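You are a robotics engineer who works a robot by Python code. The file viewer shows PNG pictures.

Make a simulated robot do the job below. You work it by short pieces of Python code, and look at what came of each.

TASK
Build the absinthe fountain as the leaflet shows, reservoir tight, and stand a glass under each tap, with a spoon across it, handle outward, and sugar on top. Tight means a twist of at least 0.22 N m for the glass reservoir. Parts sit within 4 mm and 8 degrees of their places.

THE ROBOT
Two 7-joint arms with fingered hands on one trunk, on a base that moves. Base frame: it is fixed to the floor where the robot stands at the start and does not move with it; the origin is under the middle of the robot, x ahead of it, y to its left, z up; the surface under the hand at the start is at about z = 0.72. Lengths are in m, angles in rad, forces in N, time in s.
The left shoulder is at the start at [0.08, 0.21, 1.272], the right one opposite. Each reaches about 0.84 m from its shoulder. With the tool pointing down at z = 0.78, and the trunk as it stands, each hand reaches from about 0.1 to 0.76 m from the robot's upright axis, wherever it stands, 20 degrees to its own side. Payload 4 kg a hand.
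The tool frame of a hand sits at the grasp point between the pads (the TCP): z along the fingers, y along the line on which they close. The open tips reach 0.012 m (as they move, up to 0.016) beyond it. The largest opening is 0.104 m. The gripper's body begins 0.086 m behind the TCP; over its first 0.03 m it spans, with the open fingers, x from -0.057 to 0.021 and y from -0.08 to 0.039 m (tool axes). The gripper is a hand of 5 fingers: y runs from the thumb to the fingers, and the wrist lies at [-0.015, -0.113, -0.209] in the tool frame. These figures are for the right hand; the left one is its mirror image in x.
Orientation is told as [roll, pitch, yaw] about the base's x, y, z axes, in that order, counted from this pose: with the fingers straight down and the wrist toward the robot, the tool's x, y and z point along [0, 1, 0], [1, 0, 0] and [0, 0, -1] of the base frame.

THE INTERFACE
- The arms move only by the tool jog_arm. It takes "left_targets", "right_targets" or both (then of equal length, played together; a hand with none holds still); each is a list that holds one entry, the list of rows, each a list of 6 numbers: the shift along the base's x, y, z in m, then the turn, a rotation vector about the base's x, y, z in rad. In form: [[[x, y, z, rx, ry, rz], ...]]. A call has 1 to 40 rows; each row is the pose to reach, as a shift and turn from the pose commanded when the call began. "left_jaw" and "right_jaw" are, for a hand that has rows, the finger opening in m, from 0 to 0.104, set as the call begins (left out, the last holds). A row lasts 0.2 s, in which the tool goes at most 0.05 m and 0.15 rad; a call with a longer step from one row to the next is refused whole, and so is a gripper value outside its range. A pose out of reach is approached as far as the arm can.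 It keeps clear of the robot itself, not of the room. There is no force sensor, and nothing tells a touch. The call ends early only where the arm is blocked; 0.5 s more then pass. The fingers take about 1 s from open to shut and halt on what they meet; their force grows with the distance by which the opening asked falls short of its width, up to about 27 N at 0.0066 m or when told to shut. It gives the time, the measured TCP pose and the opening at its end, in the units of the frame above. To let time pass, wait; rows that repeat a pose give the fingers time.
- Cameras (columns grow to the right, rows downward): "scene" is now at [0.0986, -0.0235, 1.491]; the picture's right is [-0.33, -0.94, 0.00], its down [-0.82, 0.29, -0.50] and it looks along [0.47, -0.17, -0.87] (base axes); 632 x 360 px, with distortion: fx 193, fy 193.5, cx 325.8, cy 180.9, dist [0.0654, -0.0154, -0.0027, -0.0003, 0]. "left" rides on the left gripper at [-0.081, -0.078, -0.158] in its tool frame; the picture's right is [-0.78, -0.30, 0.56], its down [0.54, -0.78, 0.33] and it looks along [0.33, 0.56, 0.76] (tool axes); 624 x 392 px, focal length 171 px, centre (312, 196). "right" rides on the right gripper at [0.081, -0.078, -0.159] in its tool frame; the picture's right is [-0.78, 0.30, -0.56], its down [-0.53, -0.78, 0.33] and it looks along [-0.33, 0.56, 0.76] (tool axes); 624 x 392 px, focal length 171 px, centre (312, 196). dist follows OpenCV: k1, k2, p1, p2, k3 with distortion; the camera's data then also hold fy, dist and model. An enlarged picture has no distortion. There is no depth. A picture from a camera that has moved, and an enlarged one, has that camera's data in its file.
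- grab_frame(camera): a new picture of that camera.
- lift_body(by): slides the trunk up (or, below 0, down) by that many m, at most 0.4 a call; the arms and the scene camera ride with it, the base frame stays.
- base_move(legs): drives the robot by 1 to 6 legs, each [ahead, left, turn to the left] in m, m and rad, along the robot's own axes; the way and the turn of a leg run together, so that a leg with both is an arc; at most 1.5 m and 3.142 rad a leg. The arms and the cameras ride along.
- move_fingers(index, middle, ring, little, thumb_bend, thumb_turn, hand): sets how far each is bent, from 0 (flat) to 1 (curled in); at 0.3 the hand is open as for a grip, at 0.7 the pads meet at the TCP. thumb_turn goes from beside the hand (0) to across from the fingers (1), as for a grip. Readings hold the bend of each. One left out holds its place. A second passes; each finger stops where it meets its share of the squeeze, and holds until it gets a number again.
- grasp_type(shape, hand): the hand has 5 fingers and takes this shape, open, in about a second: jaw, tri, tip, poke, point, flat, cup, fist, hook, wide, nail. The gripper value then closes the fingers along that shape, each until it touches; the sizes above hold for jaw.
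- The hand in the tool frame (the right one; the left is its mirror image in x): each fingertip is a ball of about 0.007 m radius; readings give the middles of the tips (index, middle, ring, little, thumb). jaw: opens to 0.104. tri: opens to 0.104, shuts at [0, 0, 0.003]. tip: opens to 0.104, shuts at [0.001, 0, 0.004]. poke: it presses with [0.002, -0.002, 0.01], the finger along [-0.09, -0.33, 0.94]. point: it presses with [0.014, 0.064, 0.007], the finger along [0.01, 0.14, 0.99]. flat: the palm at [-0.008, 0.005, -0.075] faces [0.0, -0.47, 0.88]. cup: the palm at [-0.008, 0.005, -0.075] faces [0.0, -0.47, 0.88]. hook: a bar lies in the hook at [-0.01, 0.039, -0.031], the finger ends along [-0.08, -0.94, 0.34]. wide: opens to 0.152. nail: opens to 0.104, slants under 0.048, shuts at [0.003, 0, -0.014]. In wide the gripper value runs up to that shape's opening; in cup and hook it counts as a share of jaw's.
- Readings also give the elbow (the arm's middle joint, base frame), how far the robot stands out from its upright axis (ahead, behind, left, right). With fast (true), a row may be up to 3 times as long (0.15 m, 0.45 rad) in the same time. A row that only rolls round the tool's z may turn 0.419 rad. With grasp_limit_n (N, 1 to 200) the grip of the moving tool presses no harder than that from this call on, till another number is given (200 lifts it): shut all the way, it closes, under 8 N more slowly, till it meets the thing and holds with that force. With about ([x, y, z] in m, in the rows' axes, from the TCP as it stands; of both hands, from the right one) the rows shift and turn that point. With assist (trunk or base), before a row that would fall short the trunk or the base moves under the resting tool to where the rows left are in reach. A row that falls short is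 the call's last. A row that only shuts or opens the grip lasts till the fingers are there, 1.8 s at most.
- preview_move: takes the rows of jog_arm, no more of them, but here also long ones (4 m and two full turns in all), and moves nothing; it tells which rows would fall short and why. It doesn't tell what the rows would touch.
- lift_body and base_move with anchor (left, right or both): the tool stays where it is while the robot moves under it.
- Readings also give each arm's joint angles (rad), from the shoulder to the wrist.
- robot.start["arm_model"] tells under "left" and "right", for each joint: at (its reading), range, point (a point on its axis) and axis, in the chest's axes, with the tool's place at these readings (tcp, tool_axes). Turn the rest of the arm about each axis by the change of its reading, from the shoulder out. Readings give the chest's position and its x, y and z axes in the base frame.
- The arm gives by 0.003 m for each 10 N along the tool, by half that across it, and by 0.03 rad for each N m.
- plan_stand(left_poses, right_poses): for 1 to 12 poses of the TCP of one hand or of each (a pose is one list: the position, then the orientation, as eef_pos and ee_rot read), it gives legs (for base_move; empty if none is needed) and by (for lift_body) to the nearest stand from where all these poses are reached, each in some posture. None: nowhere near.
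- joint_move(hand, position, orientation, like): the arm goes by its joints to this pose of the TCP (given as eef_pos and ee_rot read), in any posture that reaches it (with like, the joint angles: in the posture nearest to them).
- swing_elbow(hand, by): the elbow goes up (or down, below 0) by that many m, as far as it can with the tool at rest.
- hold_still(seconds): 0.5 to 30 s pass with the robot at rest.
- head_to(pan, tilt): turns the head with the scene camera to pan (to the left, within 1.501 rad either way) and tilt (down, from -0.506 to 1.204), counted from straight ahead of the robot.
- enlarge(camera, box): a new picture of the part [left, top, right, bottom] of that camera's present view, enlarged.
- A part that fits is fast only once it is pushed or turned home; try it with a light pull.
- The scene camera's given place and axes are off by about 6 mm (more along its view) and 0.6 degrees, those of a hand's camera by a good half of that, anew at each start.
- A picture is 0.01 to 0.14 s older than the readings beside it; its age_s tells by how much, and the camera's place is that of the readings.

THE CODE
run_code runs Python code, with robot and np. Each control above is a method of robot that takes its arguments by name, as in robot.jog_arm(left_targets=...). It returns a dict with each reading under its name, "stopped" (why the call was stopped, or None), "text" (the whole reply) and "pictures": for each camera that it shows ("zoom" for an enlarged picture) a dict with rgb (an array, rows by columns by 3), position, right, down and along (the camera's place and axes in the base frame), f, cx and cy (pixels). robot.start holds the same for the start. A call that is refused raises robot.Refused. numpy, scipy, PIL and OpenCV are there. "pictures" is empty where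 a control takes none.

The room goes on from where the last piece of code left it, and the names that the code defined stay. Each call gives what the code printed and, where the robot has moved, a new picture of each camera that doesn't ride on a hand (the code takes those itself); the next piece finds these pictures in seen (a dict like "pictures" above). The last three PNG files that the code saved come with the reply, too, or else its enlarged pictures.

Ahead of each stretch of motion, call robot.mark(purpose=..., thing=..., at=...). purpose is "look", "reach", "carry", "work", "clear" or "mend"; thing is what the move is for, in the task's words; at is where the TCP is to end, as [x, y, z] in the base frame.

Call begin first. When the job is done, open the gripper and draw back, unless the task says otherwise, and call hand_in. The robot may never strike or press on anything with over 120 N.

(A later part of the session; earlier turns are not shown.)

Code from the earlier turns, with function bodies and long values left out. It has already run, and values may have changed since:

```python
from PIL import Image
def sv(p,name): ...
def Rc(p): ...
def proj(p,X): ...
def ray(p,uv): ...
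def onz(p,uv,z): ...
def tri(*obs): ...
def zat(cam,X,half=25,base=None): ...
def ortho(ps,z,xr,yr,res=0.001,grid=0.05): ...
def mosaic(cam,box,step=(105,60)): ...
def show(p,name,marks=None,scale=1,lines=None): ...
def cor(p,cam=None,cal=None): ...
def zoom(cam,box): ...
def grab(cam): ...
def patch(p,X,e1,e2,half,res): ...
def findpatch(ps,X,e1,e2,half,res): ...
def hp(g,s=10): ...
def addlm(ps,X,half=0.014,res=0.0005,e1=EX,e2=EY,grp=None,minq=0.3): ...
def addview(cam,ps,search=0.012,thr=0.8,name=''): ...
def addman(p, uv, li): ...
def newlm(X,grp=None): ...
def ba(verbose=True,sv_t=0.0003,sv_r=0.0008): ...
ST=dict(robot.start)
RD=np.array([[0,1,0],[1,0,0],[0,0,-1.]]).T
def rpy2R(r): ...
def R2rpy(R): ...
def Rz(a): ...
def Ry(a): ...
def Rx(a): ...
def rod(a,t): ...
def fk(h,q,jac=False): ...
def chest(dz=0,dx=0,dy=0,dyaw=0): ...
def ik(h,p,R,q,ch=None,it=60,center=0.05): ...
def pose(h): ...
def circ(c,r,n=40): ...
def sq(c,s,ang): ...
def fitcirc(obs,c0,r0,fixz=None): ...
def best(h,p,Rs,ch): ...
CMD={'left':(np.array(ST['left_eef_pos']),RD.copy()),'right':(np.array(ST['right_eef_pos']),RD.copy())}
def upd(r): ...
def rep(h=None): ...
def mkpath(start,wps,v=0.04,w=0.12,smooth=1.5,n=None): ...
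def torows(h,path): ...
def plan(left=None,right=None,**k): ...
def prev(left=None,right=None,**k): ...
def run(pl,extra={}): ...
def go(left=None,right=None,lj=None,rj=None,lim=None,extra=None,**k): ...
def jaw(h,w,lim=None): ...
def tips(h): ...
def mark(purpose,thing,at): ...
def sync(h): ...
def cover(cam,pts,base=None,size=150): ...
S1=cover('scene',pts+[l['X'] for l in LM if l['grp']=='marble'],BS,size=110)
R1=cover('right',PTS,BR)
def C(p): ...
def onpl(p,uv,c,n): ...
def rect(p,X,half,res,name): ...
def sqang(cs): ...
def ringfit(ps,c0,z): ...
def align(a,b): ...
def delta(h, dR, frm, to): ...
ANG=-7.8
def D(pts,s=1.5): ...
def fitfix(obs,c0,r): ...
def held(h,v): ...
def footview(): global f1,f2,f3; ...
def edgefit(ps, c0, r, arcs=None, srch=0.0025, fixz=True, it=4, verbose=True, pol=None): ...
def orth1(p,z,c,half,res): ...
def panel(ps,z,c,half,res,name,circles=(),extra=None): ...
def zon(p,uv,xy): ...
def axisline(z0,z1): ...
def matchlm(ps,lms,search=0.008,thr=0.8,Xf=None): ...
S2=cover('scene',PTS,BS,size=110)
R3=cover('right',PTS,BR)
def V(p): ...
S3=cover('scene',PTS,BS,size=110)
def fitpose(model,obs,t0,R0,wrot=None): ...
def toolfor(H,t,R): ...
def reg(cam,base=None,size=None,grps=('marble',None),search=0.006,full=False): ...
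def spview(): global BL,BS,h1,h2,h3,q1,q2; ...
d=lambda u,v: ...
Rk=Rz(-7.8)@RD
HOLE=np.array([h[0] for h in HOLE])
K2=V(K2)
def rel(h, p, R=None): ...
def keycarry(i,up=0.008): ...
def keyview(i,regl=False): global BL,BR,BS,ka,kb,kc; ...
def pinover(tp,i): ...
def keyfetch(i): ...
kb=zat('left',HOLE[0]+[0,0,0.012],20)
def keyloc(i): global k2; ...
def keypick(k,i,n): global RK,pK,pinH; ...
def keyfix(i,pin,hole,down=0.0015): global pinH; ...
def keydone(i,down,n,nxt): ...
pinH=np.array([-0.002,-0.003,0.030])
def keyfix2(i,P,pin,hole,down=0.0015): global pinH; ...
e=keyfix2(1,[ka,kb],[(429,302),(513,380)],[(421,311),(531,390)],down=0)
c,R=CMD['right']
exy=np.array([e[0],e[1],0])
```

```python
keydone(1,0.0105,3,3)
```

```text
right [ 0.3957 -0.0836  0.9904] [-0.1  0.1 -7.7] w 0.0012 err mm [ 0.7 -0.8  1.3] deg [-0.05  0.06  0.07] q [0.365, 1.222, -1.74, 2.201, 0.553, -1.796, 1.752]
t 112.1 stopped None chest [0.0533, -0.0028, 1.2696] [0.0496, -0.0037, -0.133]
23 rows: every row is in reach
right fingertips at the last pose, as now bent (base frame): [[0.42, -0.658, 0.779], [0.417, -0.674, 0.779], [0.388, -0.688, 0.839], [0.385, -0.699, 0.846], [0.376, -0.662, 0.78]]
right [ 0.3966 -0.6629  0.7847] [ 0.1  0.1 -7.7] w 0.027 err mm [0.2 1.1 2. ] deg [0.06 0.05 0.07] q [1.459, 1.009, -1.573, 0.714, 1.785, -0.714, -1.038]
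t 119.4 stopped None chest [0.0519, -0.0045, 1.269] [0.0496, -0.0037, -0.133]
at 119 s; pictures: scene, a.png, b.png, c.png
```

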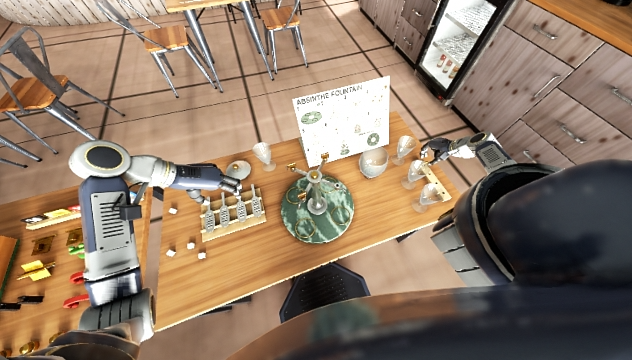

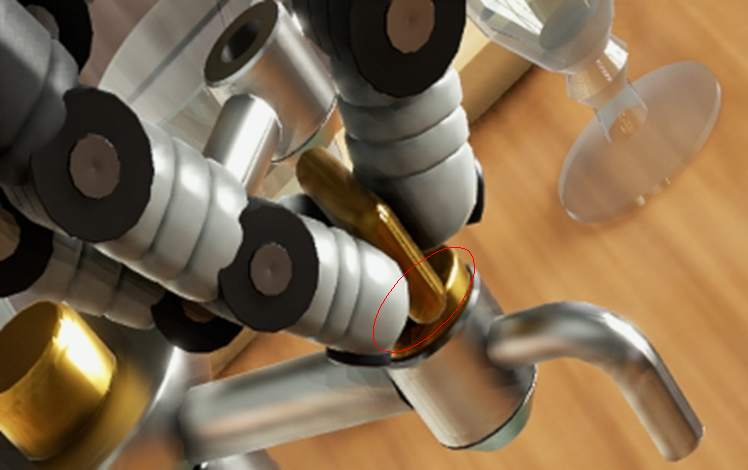

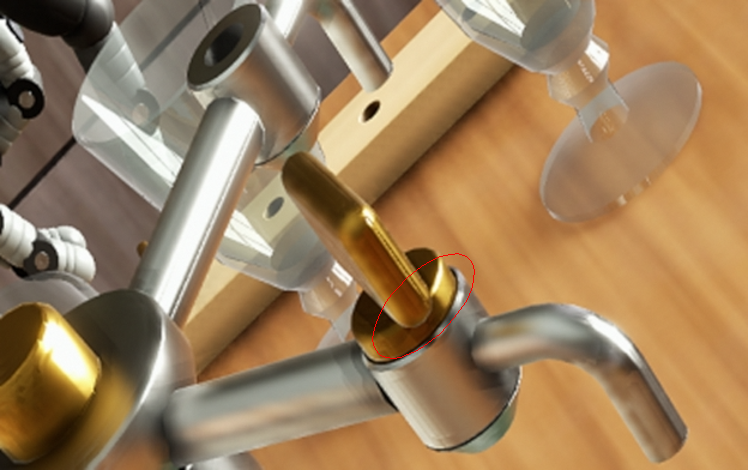

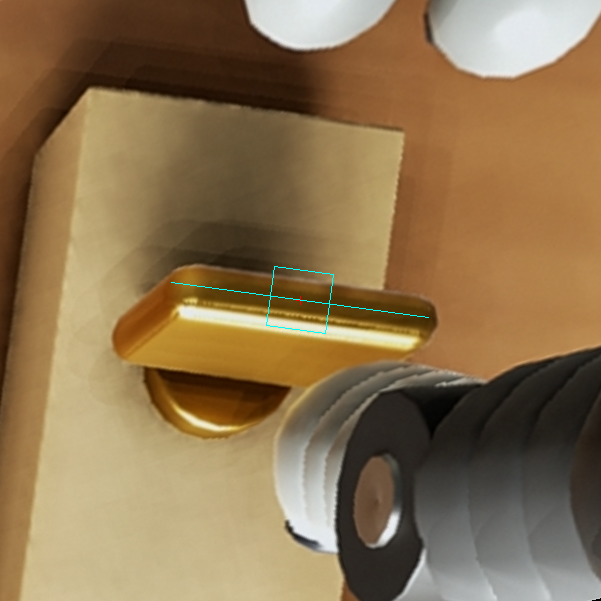

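```python
if keypick([0.3961,-0.6647],2,4): keyview(2)
```

```text
right [ 0.3963 -0.663   0.7565] [ 0.1  0.2 -7.7] w 0.027 err mm [1.2 1.7 1. ] deg [0.08 0.16 0.06] q [1.396, 0.958, -1.506, 0.588, 1.819, -0.707, -1.157]
t 120.7 stopped None chest [0.0519, -0.0045, 1.2691] [0.0496, -0.0037, -0.133]
0.0008 [[0.0098, 0.004, 0.0042], [-0.0085, 0.0055, 0.0038], [-0.0252, -0.0069, -0.0602], [-0.0354, -0.0085, -0.0661], [-0.0001, -0.0114, 0.0031]]
[-0.0028 -0.0021  0.0298]
22 rows: every row is in reach
right fingertips at the last pose, as now bent (base frame): [[0.39, -0.183, 1.007], [0.389, -0.202, 1.007], [0.375, -0.216, 1.071], [0.372, -0.226, 1.077], [0.374, -0.191, 1.008]]
right [ 0.385  -0.1939  1.0113] [ 0.1  0.1 -7.7] w 0.0008 err mm [ 1.4 -1.3  0.7] deg [0.06 0.05 0.07] q [0.911, 1.433, -1.829, 2.409, 0.637, -1.487, 1.576]
t 128.0 stopped None chest [0.0532, -0.0028, 1.2725] [0.0496, -0.0037, -0.133]
pin by hand [ 0.3825 -0.1963  0.9815] hole [ 0.3811 -0.195   0.9728]
at 128 s; pictures: scene, a.png, b.png, c.png
```

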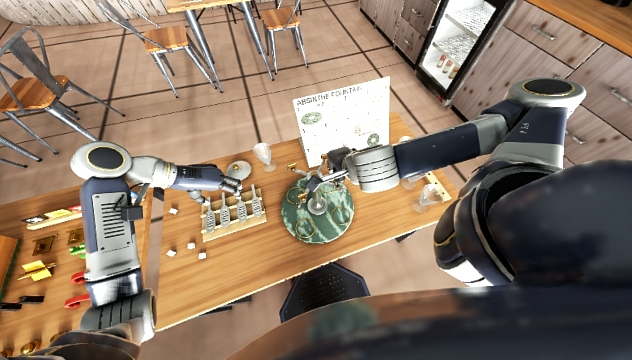

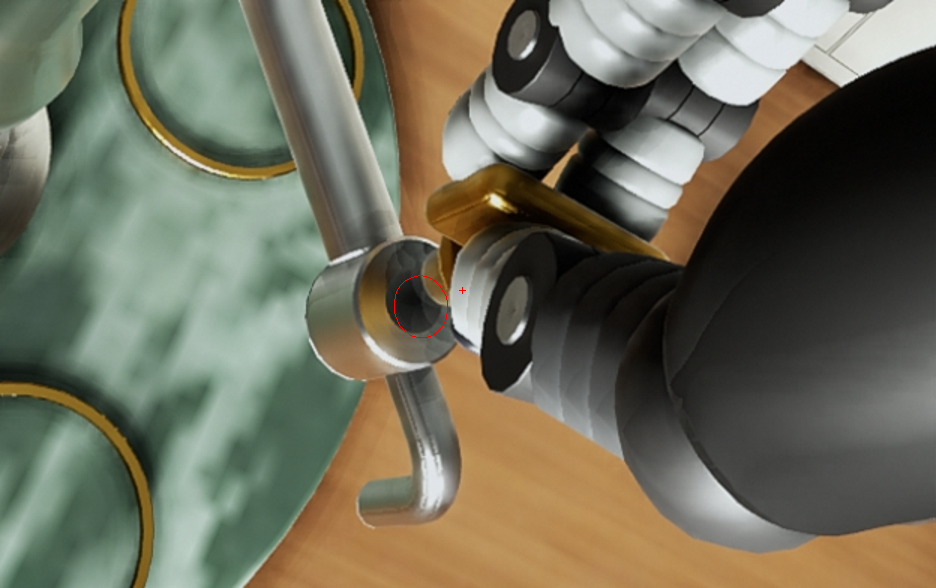

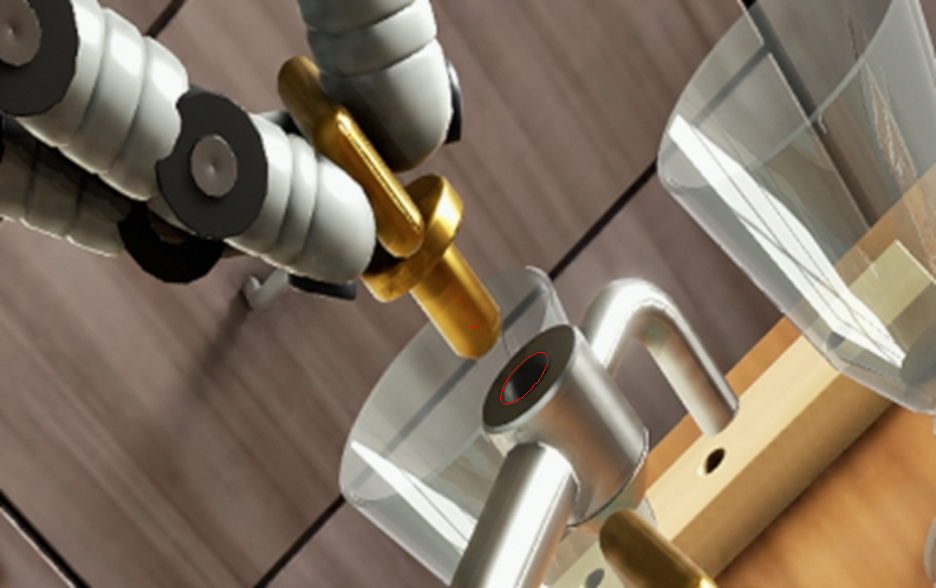

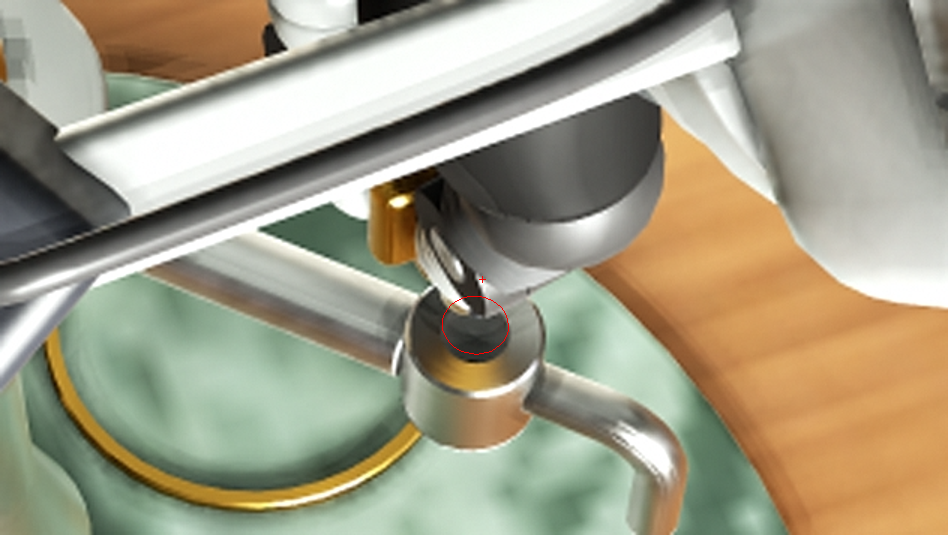

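```python
e=keyfix2(2,[ka,kb],[(447,277),(478,335)],[(412,301),(528,377)])
c,R=CMD['right']
go(right=[(c+e,R)],v=0.003); rep('right')
keyview(2)
```

```text
(array([ 0.3832, -0.1934,  0.9816]), [0.0003, 0.0003]) (array([ 0.381 , -0.1931,  0.9734]), [0.0002, 0.0002]) off mm [ 2.1523 -0.3232  8.2432]
right [ 0.3822 -0.1925  1.0062] [ 0.1  0.1 -7.7] w 0.0 err mm [ 0.7 -0.2  2.4] deg [0.06 0.05 0.07] q [0.915, 1.419, -1.862, 2.41, 0.602, -1.484, 1.585]
t 129.3 stopped None chest [0.0531, -0.0029, 1.2725] [0.0496, -0.0037, -0.133]
pin by hand [ 0.3797 -0.1949  0.9764] hole [ 0.3811 -0.195   0.9728]
at 129 s; pictures: scene, a.png, b.png, c.png
```

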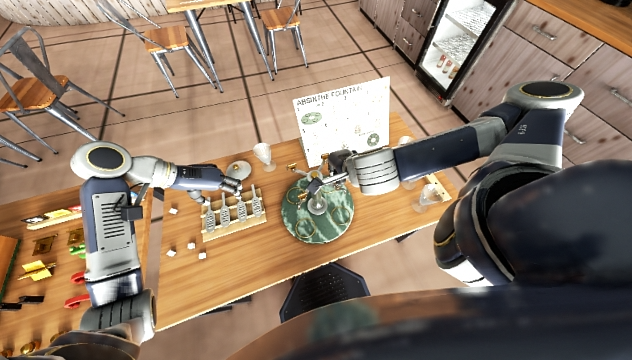

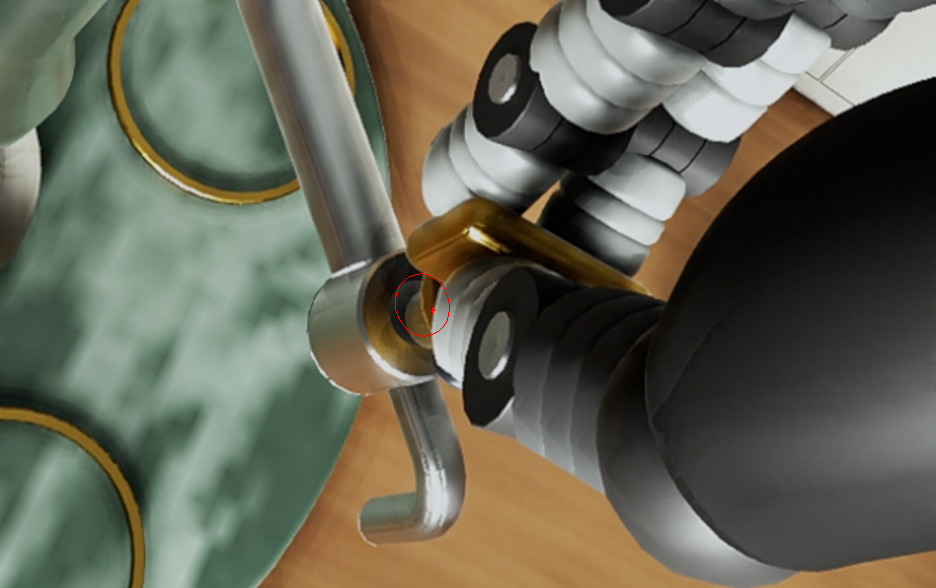

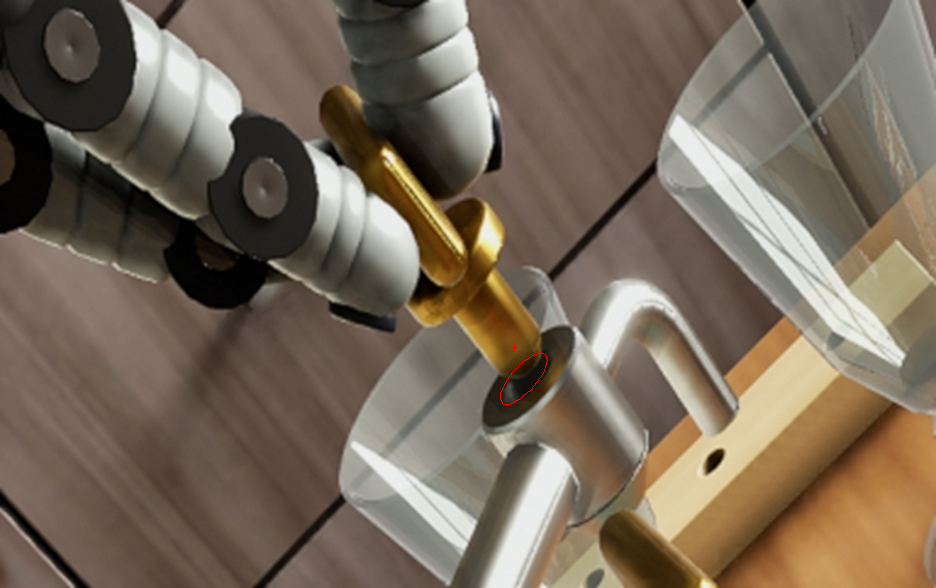

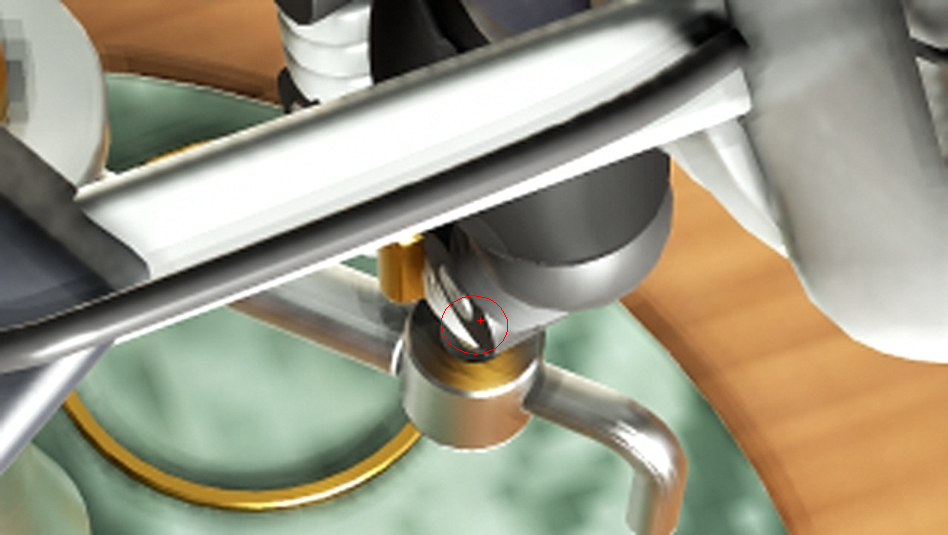

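```python
e=keyfix2(2,[ka,kb],[(430,319),(520,356)],[(416,314),(528,377)],down=0)
c,R=CMD['right']; exy=np.array([e[0],e[1],0])
go(right=[(c+exy*1.1,R),(c+exy*1.1+[0,0,e[2]-0.003],R)],v=0.002); rep('right')
keyview(2)
```

```text
(array([ 0.3794, -0.1959,  0.9746]), [0.0003, 0.0003]) (array([ 0.3801, -0.1948,  0.9724]), [0.0004, 0.0004]) off mm [-0.7795 -1.1084  2.1888]
right [ 0.3832 -0.1908  0.9995] [ 0.1  0.1 -7.7] w 0.0 err mm [0.9 0.2 0.8] deg [0.06 0.05 0.07] q [0.909, 1.403, -1.888, 2.4, 0.572, -1.477, 1.592]
t 130.6 stopped None chest [0.0533, -0.0028, 1.2725] [0.0496, -0.0037, -0.133]
pin by hand [ 0.3807 -0.1932  0.9697] hole [ 0.3811 -0.195   0.9728]
at 131 s; pictures: scene, a.png, b.png, c.png
```

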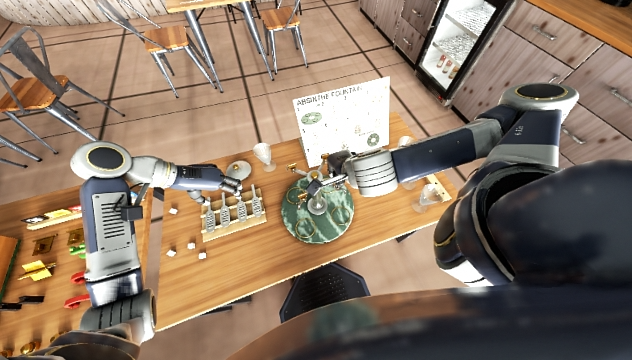

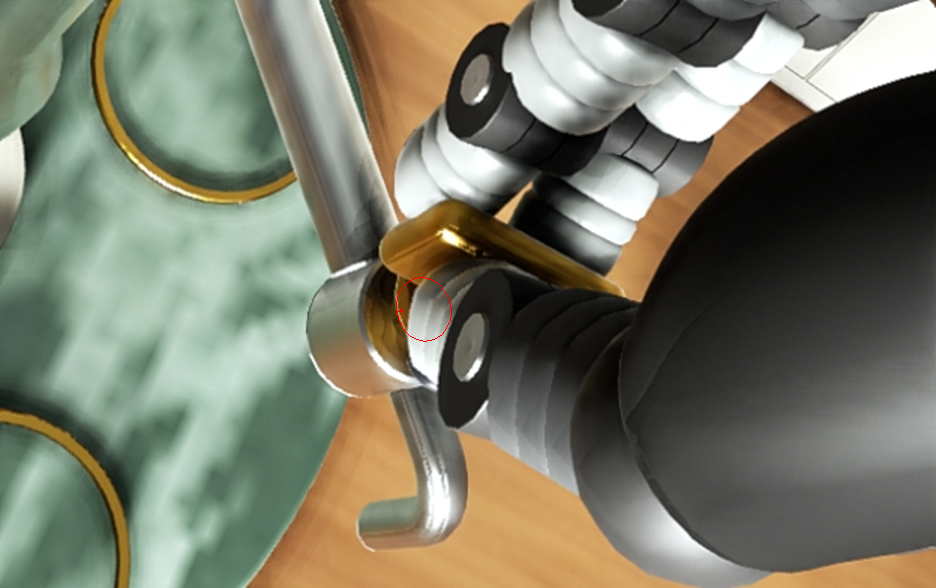

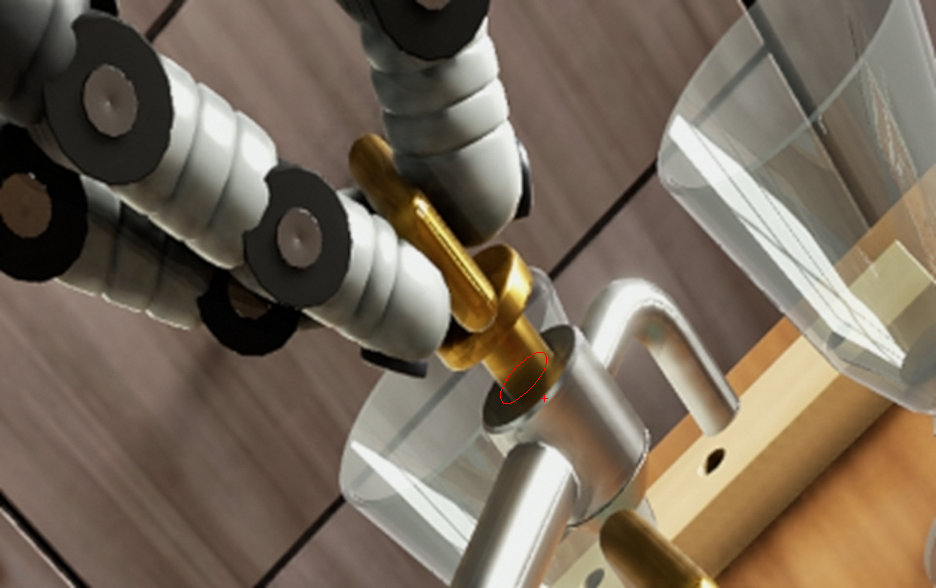

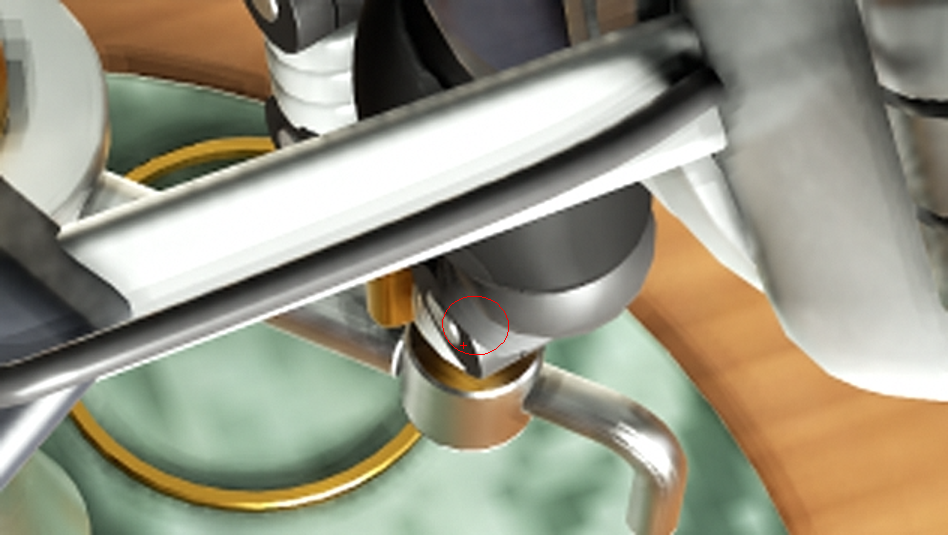

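```python
keydone(2,0.0095,4,None)
Xr=np.array([0.48,-0.43,0.79])
def pick(ps,X):
    b=None
    for p in ps:
        uv=proj(V(p),X); H,W=p['rgb'].shape[:2]; m=min(uv[0],uv[1],W-uv[0],H-uv[1])
        if b is None or m>b[0]: b=(m,p)
    return V(b[1])
BL=grab('left')
r1=zat('left',Xr,36,BL); show(r1,'b.png',scale=1.5)
r2=pick(R1+R3+S2+S3+S1,Xr); show(r2,'c.png',scale=1.5); print(r2['cam'],r2['position'])
```

```text
right [ 0.3825 -0.1913  0.9915] [ 0.1  0.1 -7.7] w 0.0 err mm [ 0.2 -0.3  2.3] deg [0.06 0.05 0.07] q [0.911, 1.384, -1.929, 2.389, 0.531, -1.466, 1.6]
t 131.6 stopped None chest [0.0531, -0.0028, 1.2725] [0.0496, -0.0037, -0.133]
scene [ 0.1509 -0.0379  1.4219]
at 133 s; pictures: scene, a.png, b.png, c.png
```

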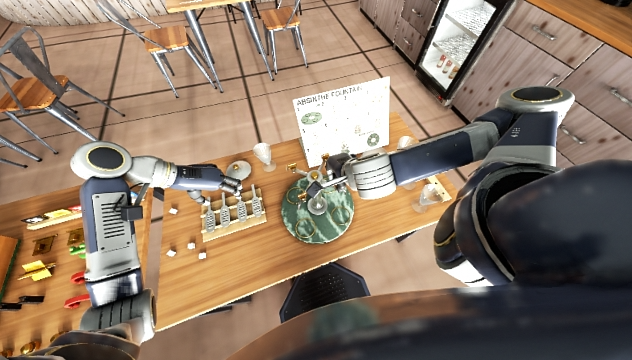

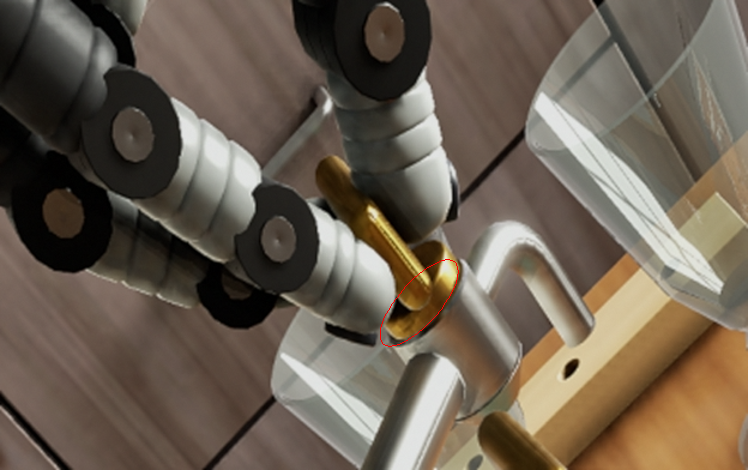

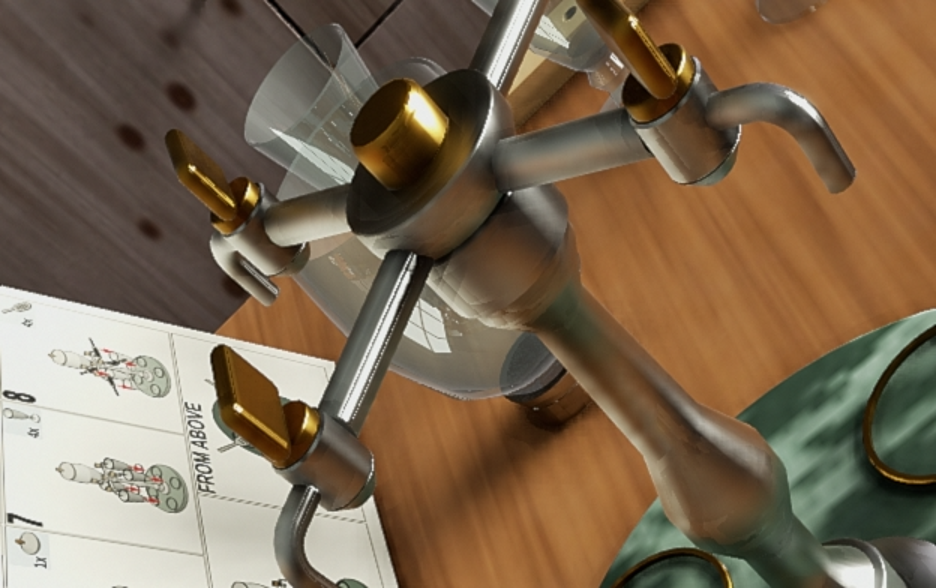

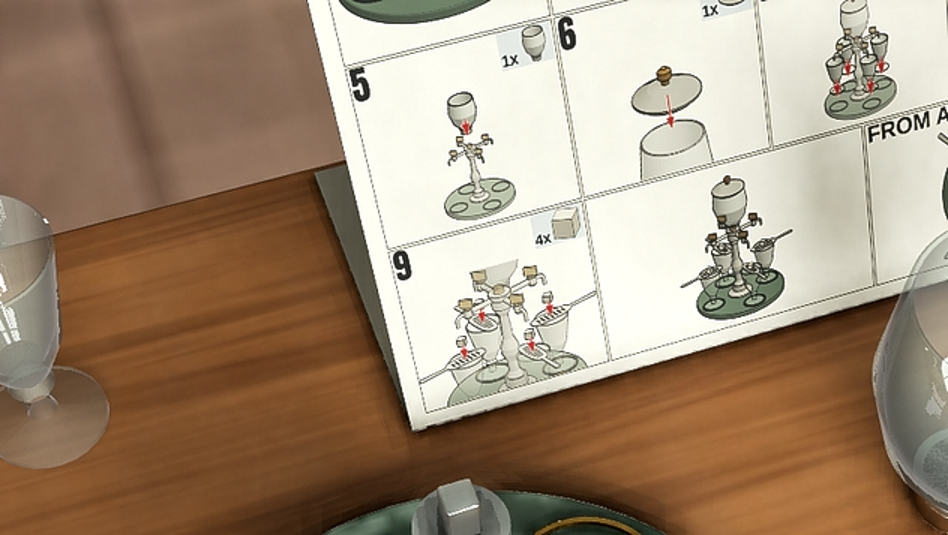

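```python
c,R=CMD['right']
Rr=Rz(100)@RD
Rw=[(c+[0,0,0.04],Rk,0.025),([0.42,-0.32,1.03],Rz(35)@RD),([0.47,-0.43,0.935],Rr)]
prev(right=Rw)
mark('reach','glass reservoir',[0.48,-0.43,0.83])
go(right=Rw,rj=0.06); 
upd(robot.grasp_type(shape='wide',hand='right')); rep('right'); print(ST['right_fingertips'])
BL=grab('left');BR=grab('right');BS=grab('scene')
r1=zat('scene',Xr,24,BS); r2=zat('right',Xr,70,BR)
show(r1,'a.png',scale=1.5); show(r2,'b.png',scale=1.5); show(zat('scene',[0.44,-0.146,0.97],26,BS),'c.png',scale=1.5)
```

```text
19 rows: every row is in reach
right fingertips at the last pose, as now bent (base frame): [[0.459, -0.411, 0.932], [0.476, -0.407, 0.932], [0.497, -0.432, 0.992], [0.509, -0.431, 0.999], [0.475, -0.451, 0.933]]
right [ 0.4705 -0.4312  0.9363] [ 0.  -0.2 99.9] w 0.1515 err mm [ 0.5 -1.2  1.3] deg [ 0.17  0.03 -0.08] q [0.981, 1.347, -1.653, 0.873, 2.042, -1.637, -2.012]
t 138.5 stopped None chest [0.0534, -0.0038, 1.2694] [0.0496, -0.0037, -0.133]
[[0.0076, 0.0818, -0.0135], [-0.0108, 0.0824, -0.0116], [-0.0293, 0.0739, -0.0103], [-0.047, 0.0692, -0.0284], [0.001, -0.0827, -0.0131]]
at 139 s; pictures: scene, a.png, b.png, c.png
```

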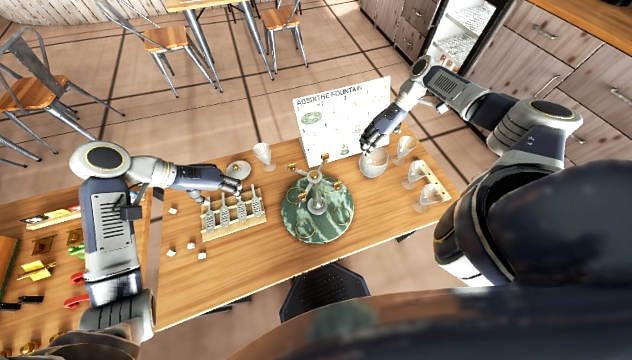

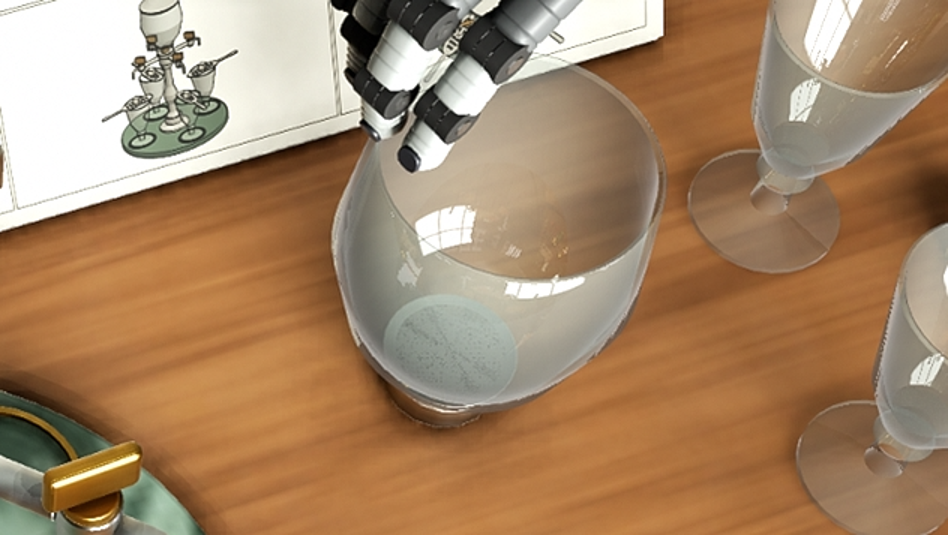

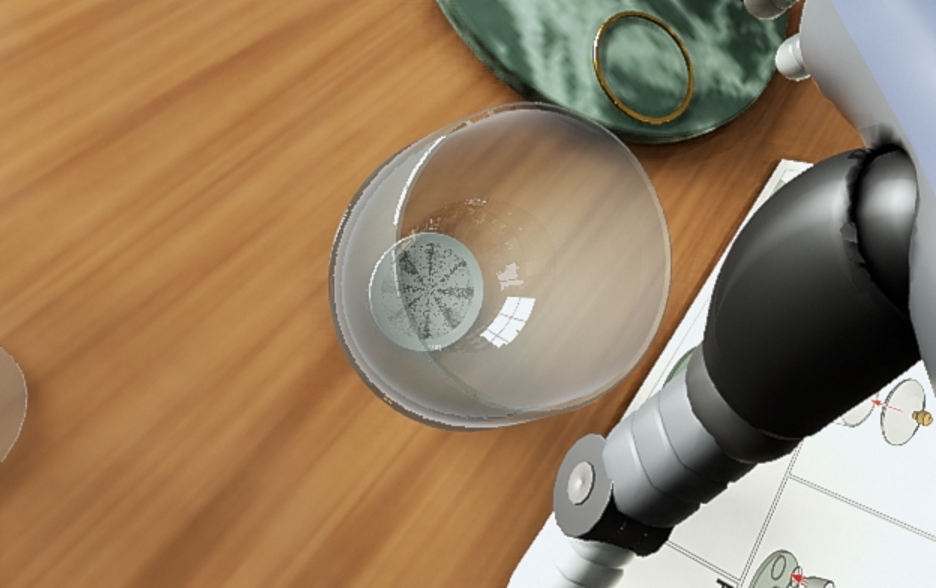

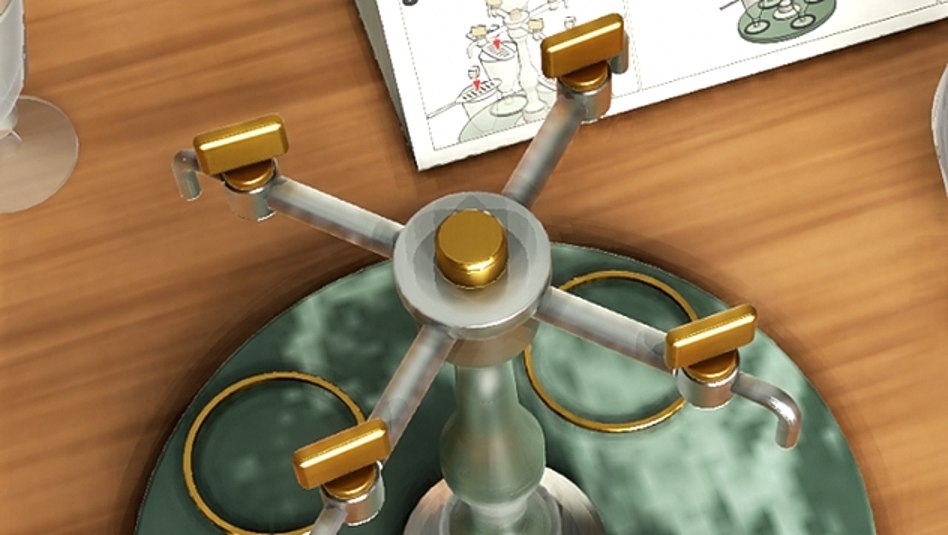

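```python
reg('right',BR); reg('left',BL)
A1,A2=V(r1),V(r2)
rim=fitcirc([(A1,D([(379,160),(398,215),(450,262),(520,281),(590,270),(645,235),(667,180),(650,120),(600,73),(545,55)])),(A2,D([(395,230),(412,175),(450,130),(530,102),(600,122),(650,180),(671,260),(655,335),(600,397),(520,413),(440,370),(402,300)]))],[0.48,-0.43,0.86],0.05); print('rim',rim)
fl=fitcirc([(A1,D([(384,345),(405,305),(450,294),(500,315),(518,355),(500,392),(410,390)])),(A2,D([(370,292),(390,247),(430,233),(470,252),(484,292),(466,335),(425,351),(385,335)]))],[0.48,-0.43,0.745],0.022); print('floor',fl)
RES=rim[0][:3]
print('collar bottom',[np.round(onz(A1,uv,0.7228),4) for uv in D([(388,395),(410,418),(445,427),(482,417)])],[round(float(np.linalg.norm(onz(A1,uv,0.7228)[:2]-fl[0][:2])),4) for uv in D([(388,395),(410,418),(445,427),(482,417)])])
kk=zat('scene',[0.44,-0.146,0.97],26,BS)
ims=[]
for i in range(4):
    hpnt=HOLE[i]+[0,0,0.0217]; kz=zat('scene',hpnt,10,BS)
    panel([V(kz)],0.9945,hpnt,0.02,0.000125,'tmp.png',extra=[[hpnt+Rz(ANG)@[0,s,0] for s in (-0.016,0.016)]]); ims.append(np.array(Image.open('tmp.png')))
Image.fromarray(np.hstack(ims)).save('a.png')
import os; os.remove('tmp.png')
prof=[(0.7228,0.02),(0.745,0.022),(0.76,0.036),(0.78,0.05),(0.80,0.056),(0.83,0.054),(RES[2],rim[0][3])]
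show(A1,'b.png',lines=[circ([RES[0],RES[1],z],r) for z,r in prof],scale=1.5); show(A2,'c.png',lines=[circ([RES[0],RES[1],z],r) for z,r in prof],scale=1.5)
```

```text
right 42 dv [-0.1  0.3  0.8  2.5  0.6 -0.7]
left 74 dv [ 0.4  0.4 -0.7 -0.5  0.  -0.7]
rim (array([ 0.4732, -0.4249,  0.8725,  0.0509]), array([-1.2,  0.2,  1.4,  0.7, -0.8, -0.2,  0.4,  0.9,  0.8, -1.1, -0.4, -0.4, -0.5, -0.1,  0.8, -0.3, -0.3, -0.1,  0.5,  0.5, -0.1, -0.8,  0. ]))
floor (array([ 0.4735, -0.425 ,  0.7467,  0.0269]), array([-0.2, -0.5, -0.6,  0.2,  0.2,  0.2, -0. , -0.5,  0.3, -0.2, -0.1,  0.4,  0.9, -0.1, -0.1,  0. ]))
collar bottom [array([ 0.4767, -0.402 ,  0.7228]), array([ 0.4633, -0.404 ,  0.7228]), array([ 0.4532, -0.4143,  0.7228]), array([ 0.4502, -0.4304,  0.7228])] [0.0232, 0.0233, 0.023, 0.024]
Traceback (most recent call last):
  File "code79", line 13, in <module>
    Image.fromarray(np.hstack(ims)).save('a.png')
                    ~~~~~~~~~^^^^^
ValueError: all the input array dimensions except for the concatenation axis must match exactly, but along dimension 0, the array at index 0 has size 321 and the array at index 3 has size 320
at 139 s; pictures: tmp.png
```

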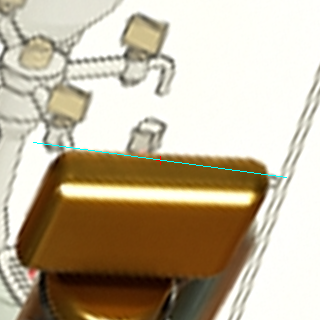

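```python
def hcat(ims,name):
    h=min(i.shape[0] for i in ims); Image.fromarray(np.hstack([i[:h] for i in ims])).save(name)
def keyangles(name='a.png',base=None):
    ims=[]; base=base or grab('scene')
    for i in range(4):
        hpnt=HOLE[i]+[0,0,0.0217]; kz=zat('scene',hpnt,10,base)
        panel([V(kz)],0.9945,hpnt,0.02,0.000125,'/tmp/t.png',extra=[[hpnt+Rz(ANG)@[0,s,0] for s in (-0.016,0.016)]]); ims.append(np.array(Image.open('/tmp/t.png')))
    hcat(ims,name)
keyangles()
prof=[(0.7228,0.023),(0.7467,0.027),(0.765,0.042),(0.785,0.054),(0.81,0.058),(0.84,0.055),(RES[2],rim[0][3])]
show(A1,'b.png',lines=[circ([RES[0],RES[1],z],r) for z,r in prof],scale=1.5); show(A2,'c.png',lines=[circ([RES[0],RES[1],z],r) for z,r in prof],scale=1.5)
```

```text
at 139 s; pictures: a.png, b.png, c.png
```

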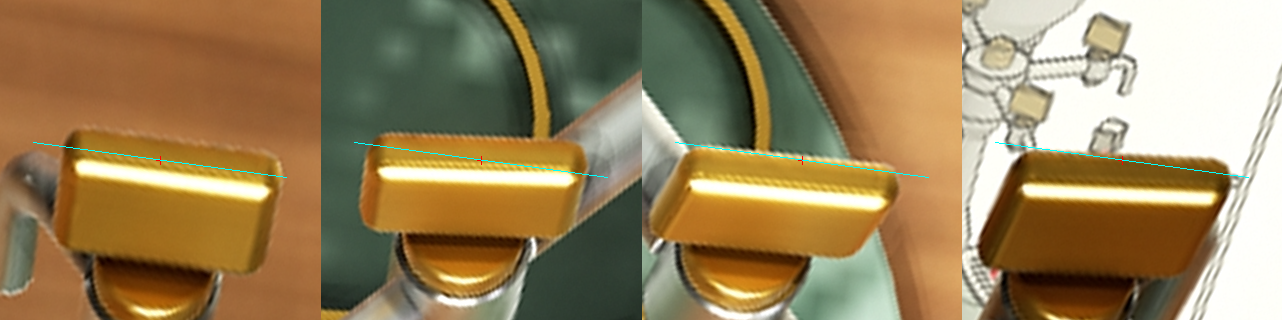

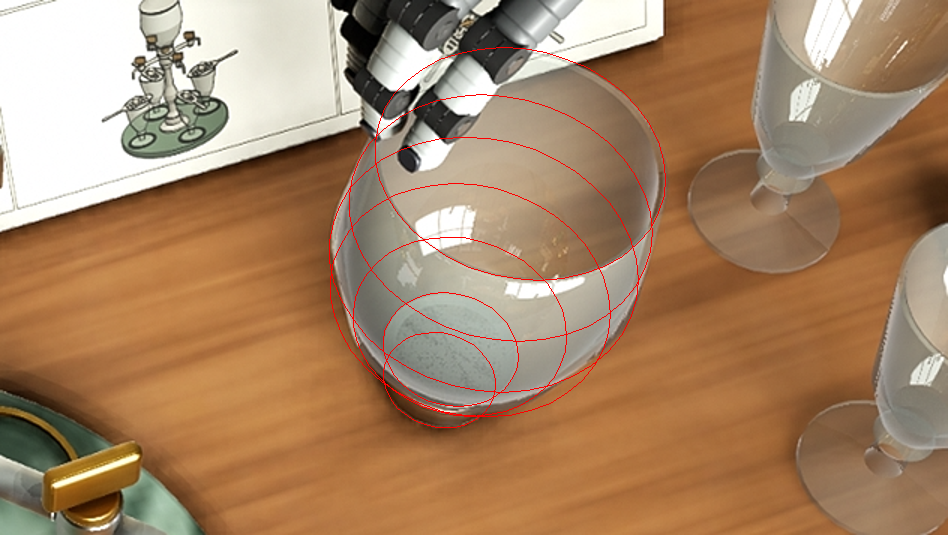

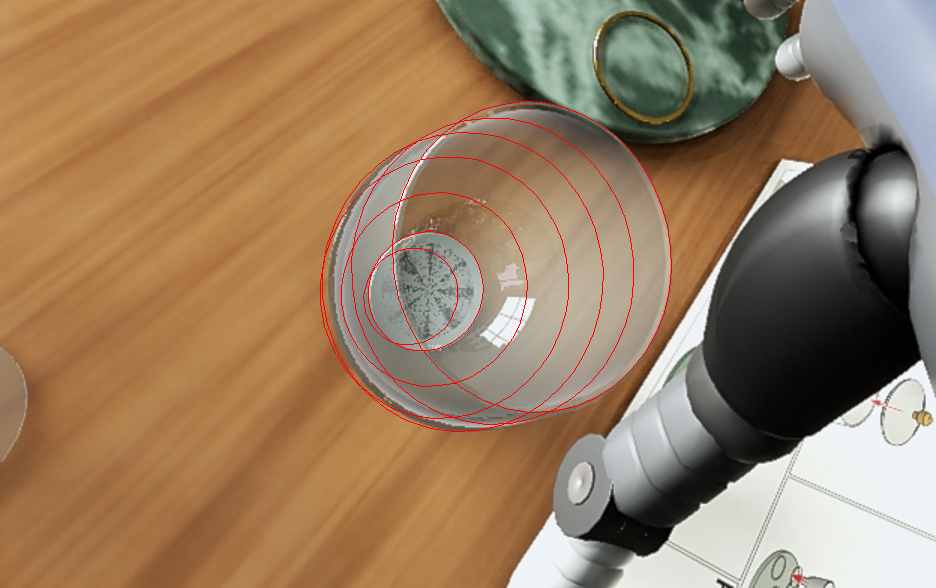

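```python
print('glass D foot',onz(A1,d(763,210),0.7255))
RES=np.array([0.4733,-0.425,0.8725])
g=np.array([RES[0],RES[1],0.843])+Rr@[0.009,0,0]
Rw=[(g+[0,0,0.05],Rr),(g,Rr,0.018)]; prev(right=Rw)
mark('reach','glass reservoir',g)
go(right=Rw,rj=0.14,v=0.025); rep('right'); print(ST['right_fingertips'])
r1=zat('scene',RES-[0,0,0.04],26); show(r1,'a.png',lines=[circ(RES,0.0509)],marks=tips('right'),scale=1.5)
r2=zat('right',RES-[0,0,0.04],90); show(r2,'b.png',lines=[circ(RES,0.0509)],marks=tips('right'),scale=1.5)
```

```text
glass D foot [ 0.4795 -0.5945  0.7255]
6 rows: every row is in reach
right fingertips at the last pose, as now bent (base frame): [[0.445, -0.348, 0.858], [0.462, -0.344, 0.856], [0.481, -0.348, 0.855], [0.5, -0.35, 0.872], [0.48, -0.508, 0.858]]
right [ 0.4636 -0.4285  0.8418] [ 0.  -0.2 99.9] w 0.1396 err mm [-0.8 -1.9 -1.2] deg [ 0.17  0.03 -0.08] q [0.911, 1.19, -1.721, 0.695, 2.0, -1.525, -2.169]
t 140.2 stopped None chest [0.0533, -0.0037, 1.269] [0.0496, -0.0037, -0.133]
[[0.0058, 0.0773, -0.0093], [-0.0101, 0.0773, -0.0077], [-0.0287, 0.0779, -0.0123], [-0.0445, 0.0736, -0.0334], [-0.0006, -0.0784, -0.0088]]
at 140 s; pictures: scene, a.png, b.png
```

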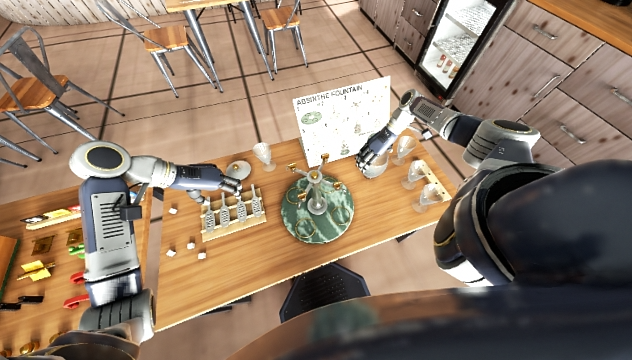

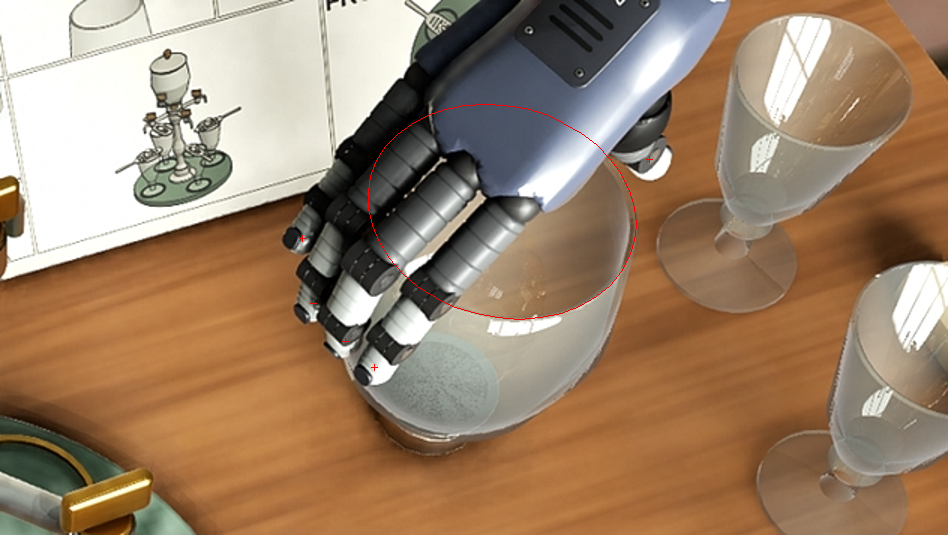

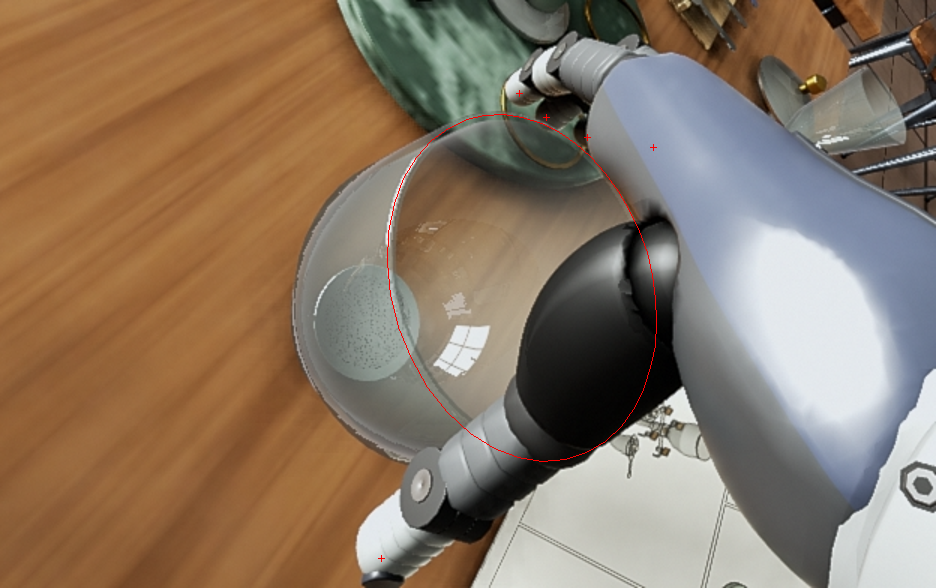

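```python
MOUNT={}
for h in ['left','right']:
    b=grab(h); p,R=pose(h); MOUNT[h]=(R.T@(b['position']-p),Rc(b)@R)
def toolray(p,uv):
    o,dd=ray(p,uv); m=MOUNT[p['cam']]; return m[0],(Rc(p)@dd)@m[1]
def ontx(p,uv,x):
    o,dd=toolray(p,uv); return o+dd*(x-o[0])/dd[0]
print('now: disc',ontx(r2,d(421,486),0.009),'tip',ontx(r2,d(380,585),0.0),'inner edge',[ontx(r2,d(*uv),0.002) for uv in [(360,520),(400,480),(445,440),(505,395),(520,350),(560,260)]])
print('0.104: disc',ontx(K2,d(660,395),0.009),'inner edge',[ontx(K2,d(*uv),0.002) for uv in [(582,460),(600,420),(680,330),(720,318),(785,275),(830,215)]])
```

```text
now: disc [ 0.009  -0.063  -0.0338] tip [ 0.     -0.0832 -0.0134] inner edge [array([ 0.002 , -0.0726,  0.0046]), array([ 0.002 , -0.0616, -0.01  ]), array([ 0.002 , -0.0512, -0.026 ]), array([ 0.002 , -0.0406, -0.046 ]), array([ 0.002 , -0.03  , -0.0474]), array([ 0.002 , -0.007 , -0.0545])]
0.104: disc [ 0.009  -0.0506 -0.0188] inner edge [array([ 0.002 , -0.0577,  0.0123]), array([ 0.002 , -0.0521,  0.0112]), array([ 0.002 , -0.0392, -0.0041]), array([ 0.002 , -0.0378, -0.0146]), array([ 0.002 , -0.0326, -0.0279]), array([ 0.002 , -0.0251, -0.0345])]
at 140 s; pictures: none, as the robot has not moved
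```

```python
jaw('right',0.0,lim=14); rep('right'); print(ST['right_fingertips'],ST['right_bend'])
pG,RG_=pose('right')
r1=zat('scene',RES-[0,0,0.06],26); show(r1,'a.png',lines=[circ(RES,0.0509),circ([RES[0],RES[1],0.7228],0.023)],marks=tips('right'),scale=1.5)
r2=zat('right',RES-[0,0,0.04],90); show(r2,'b.png',lines=[circ(RES,0.0509),circ([RES[0],RES[1],0.7467],0.0269)],marks=tips('right'),scale=1.5)
```

```text
right [ 0.4636 -0.4289  0.8425] [ 0.  -0.3 99.9] w 0.0976 err mm [-0.8 -2.3 -0.5] deg [ 0.28  0.05 -0.08] q [0.911, 1.192, -1.719, 0.693, 2.0, -1.527, -2.169]
t 142.1 stopped None chest [0.0531, -0.0034, 1.269] [0.0496, -0.0037, -0.133]
[[0.006, 0.0597, 0.0016], [-0.0115, 0.0601, 0.0034], [-0.0282, 0.0563, -0.0001], [-0.0432, 0.0552, -0.0178], [-0.0004, -0.0571, 0.0012]] [0.3, 0.3, 0.32, 0.32, 0.37, 0.97]
at 142 s; pictures: scene, a.png, b.png
```

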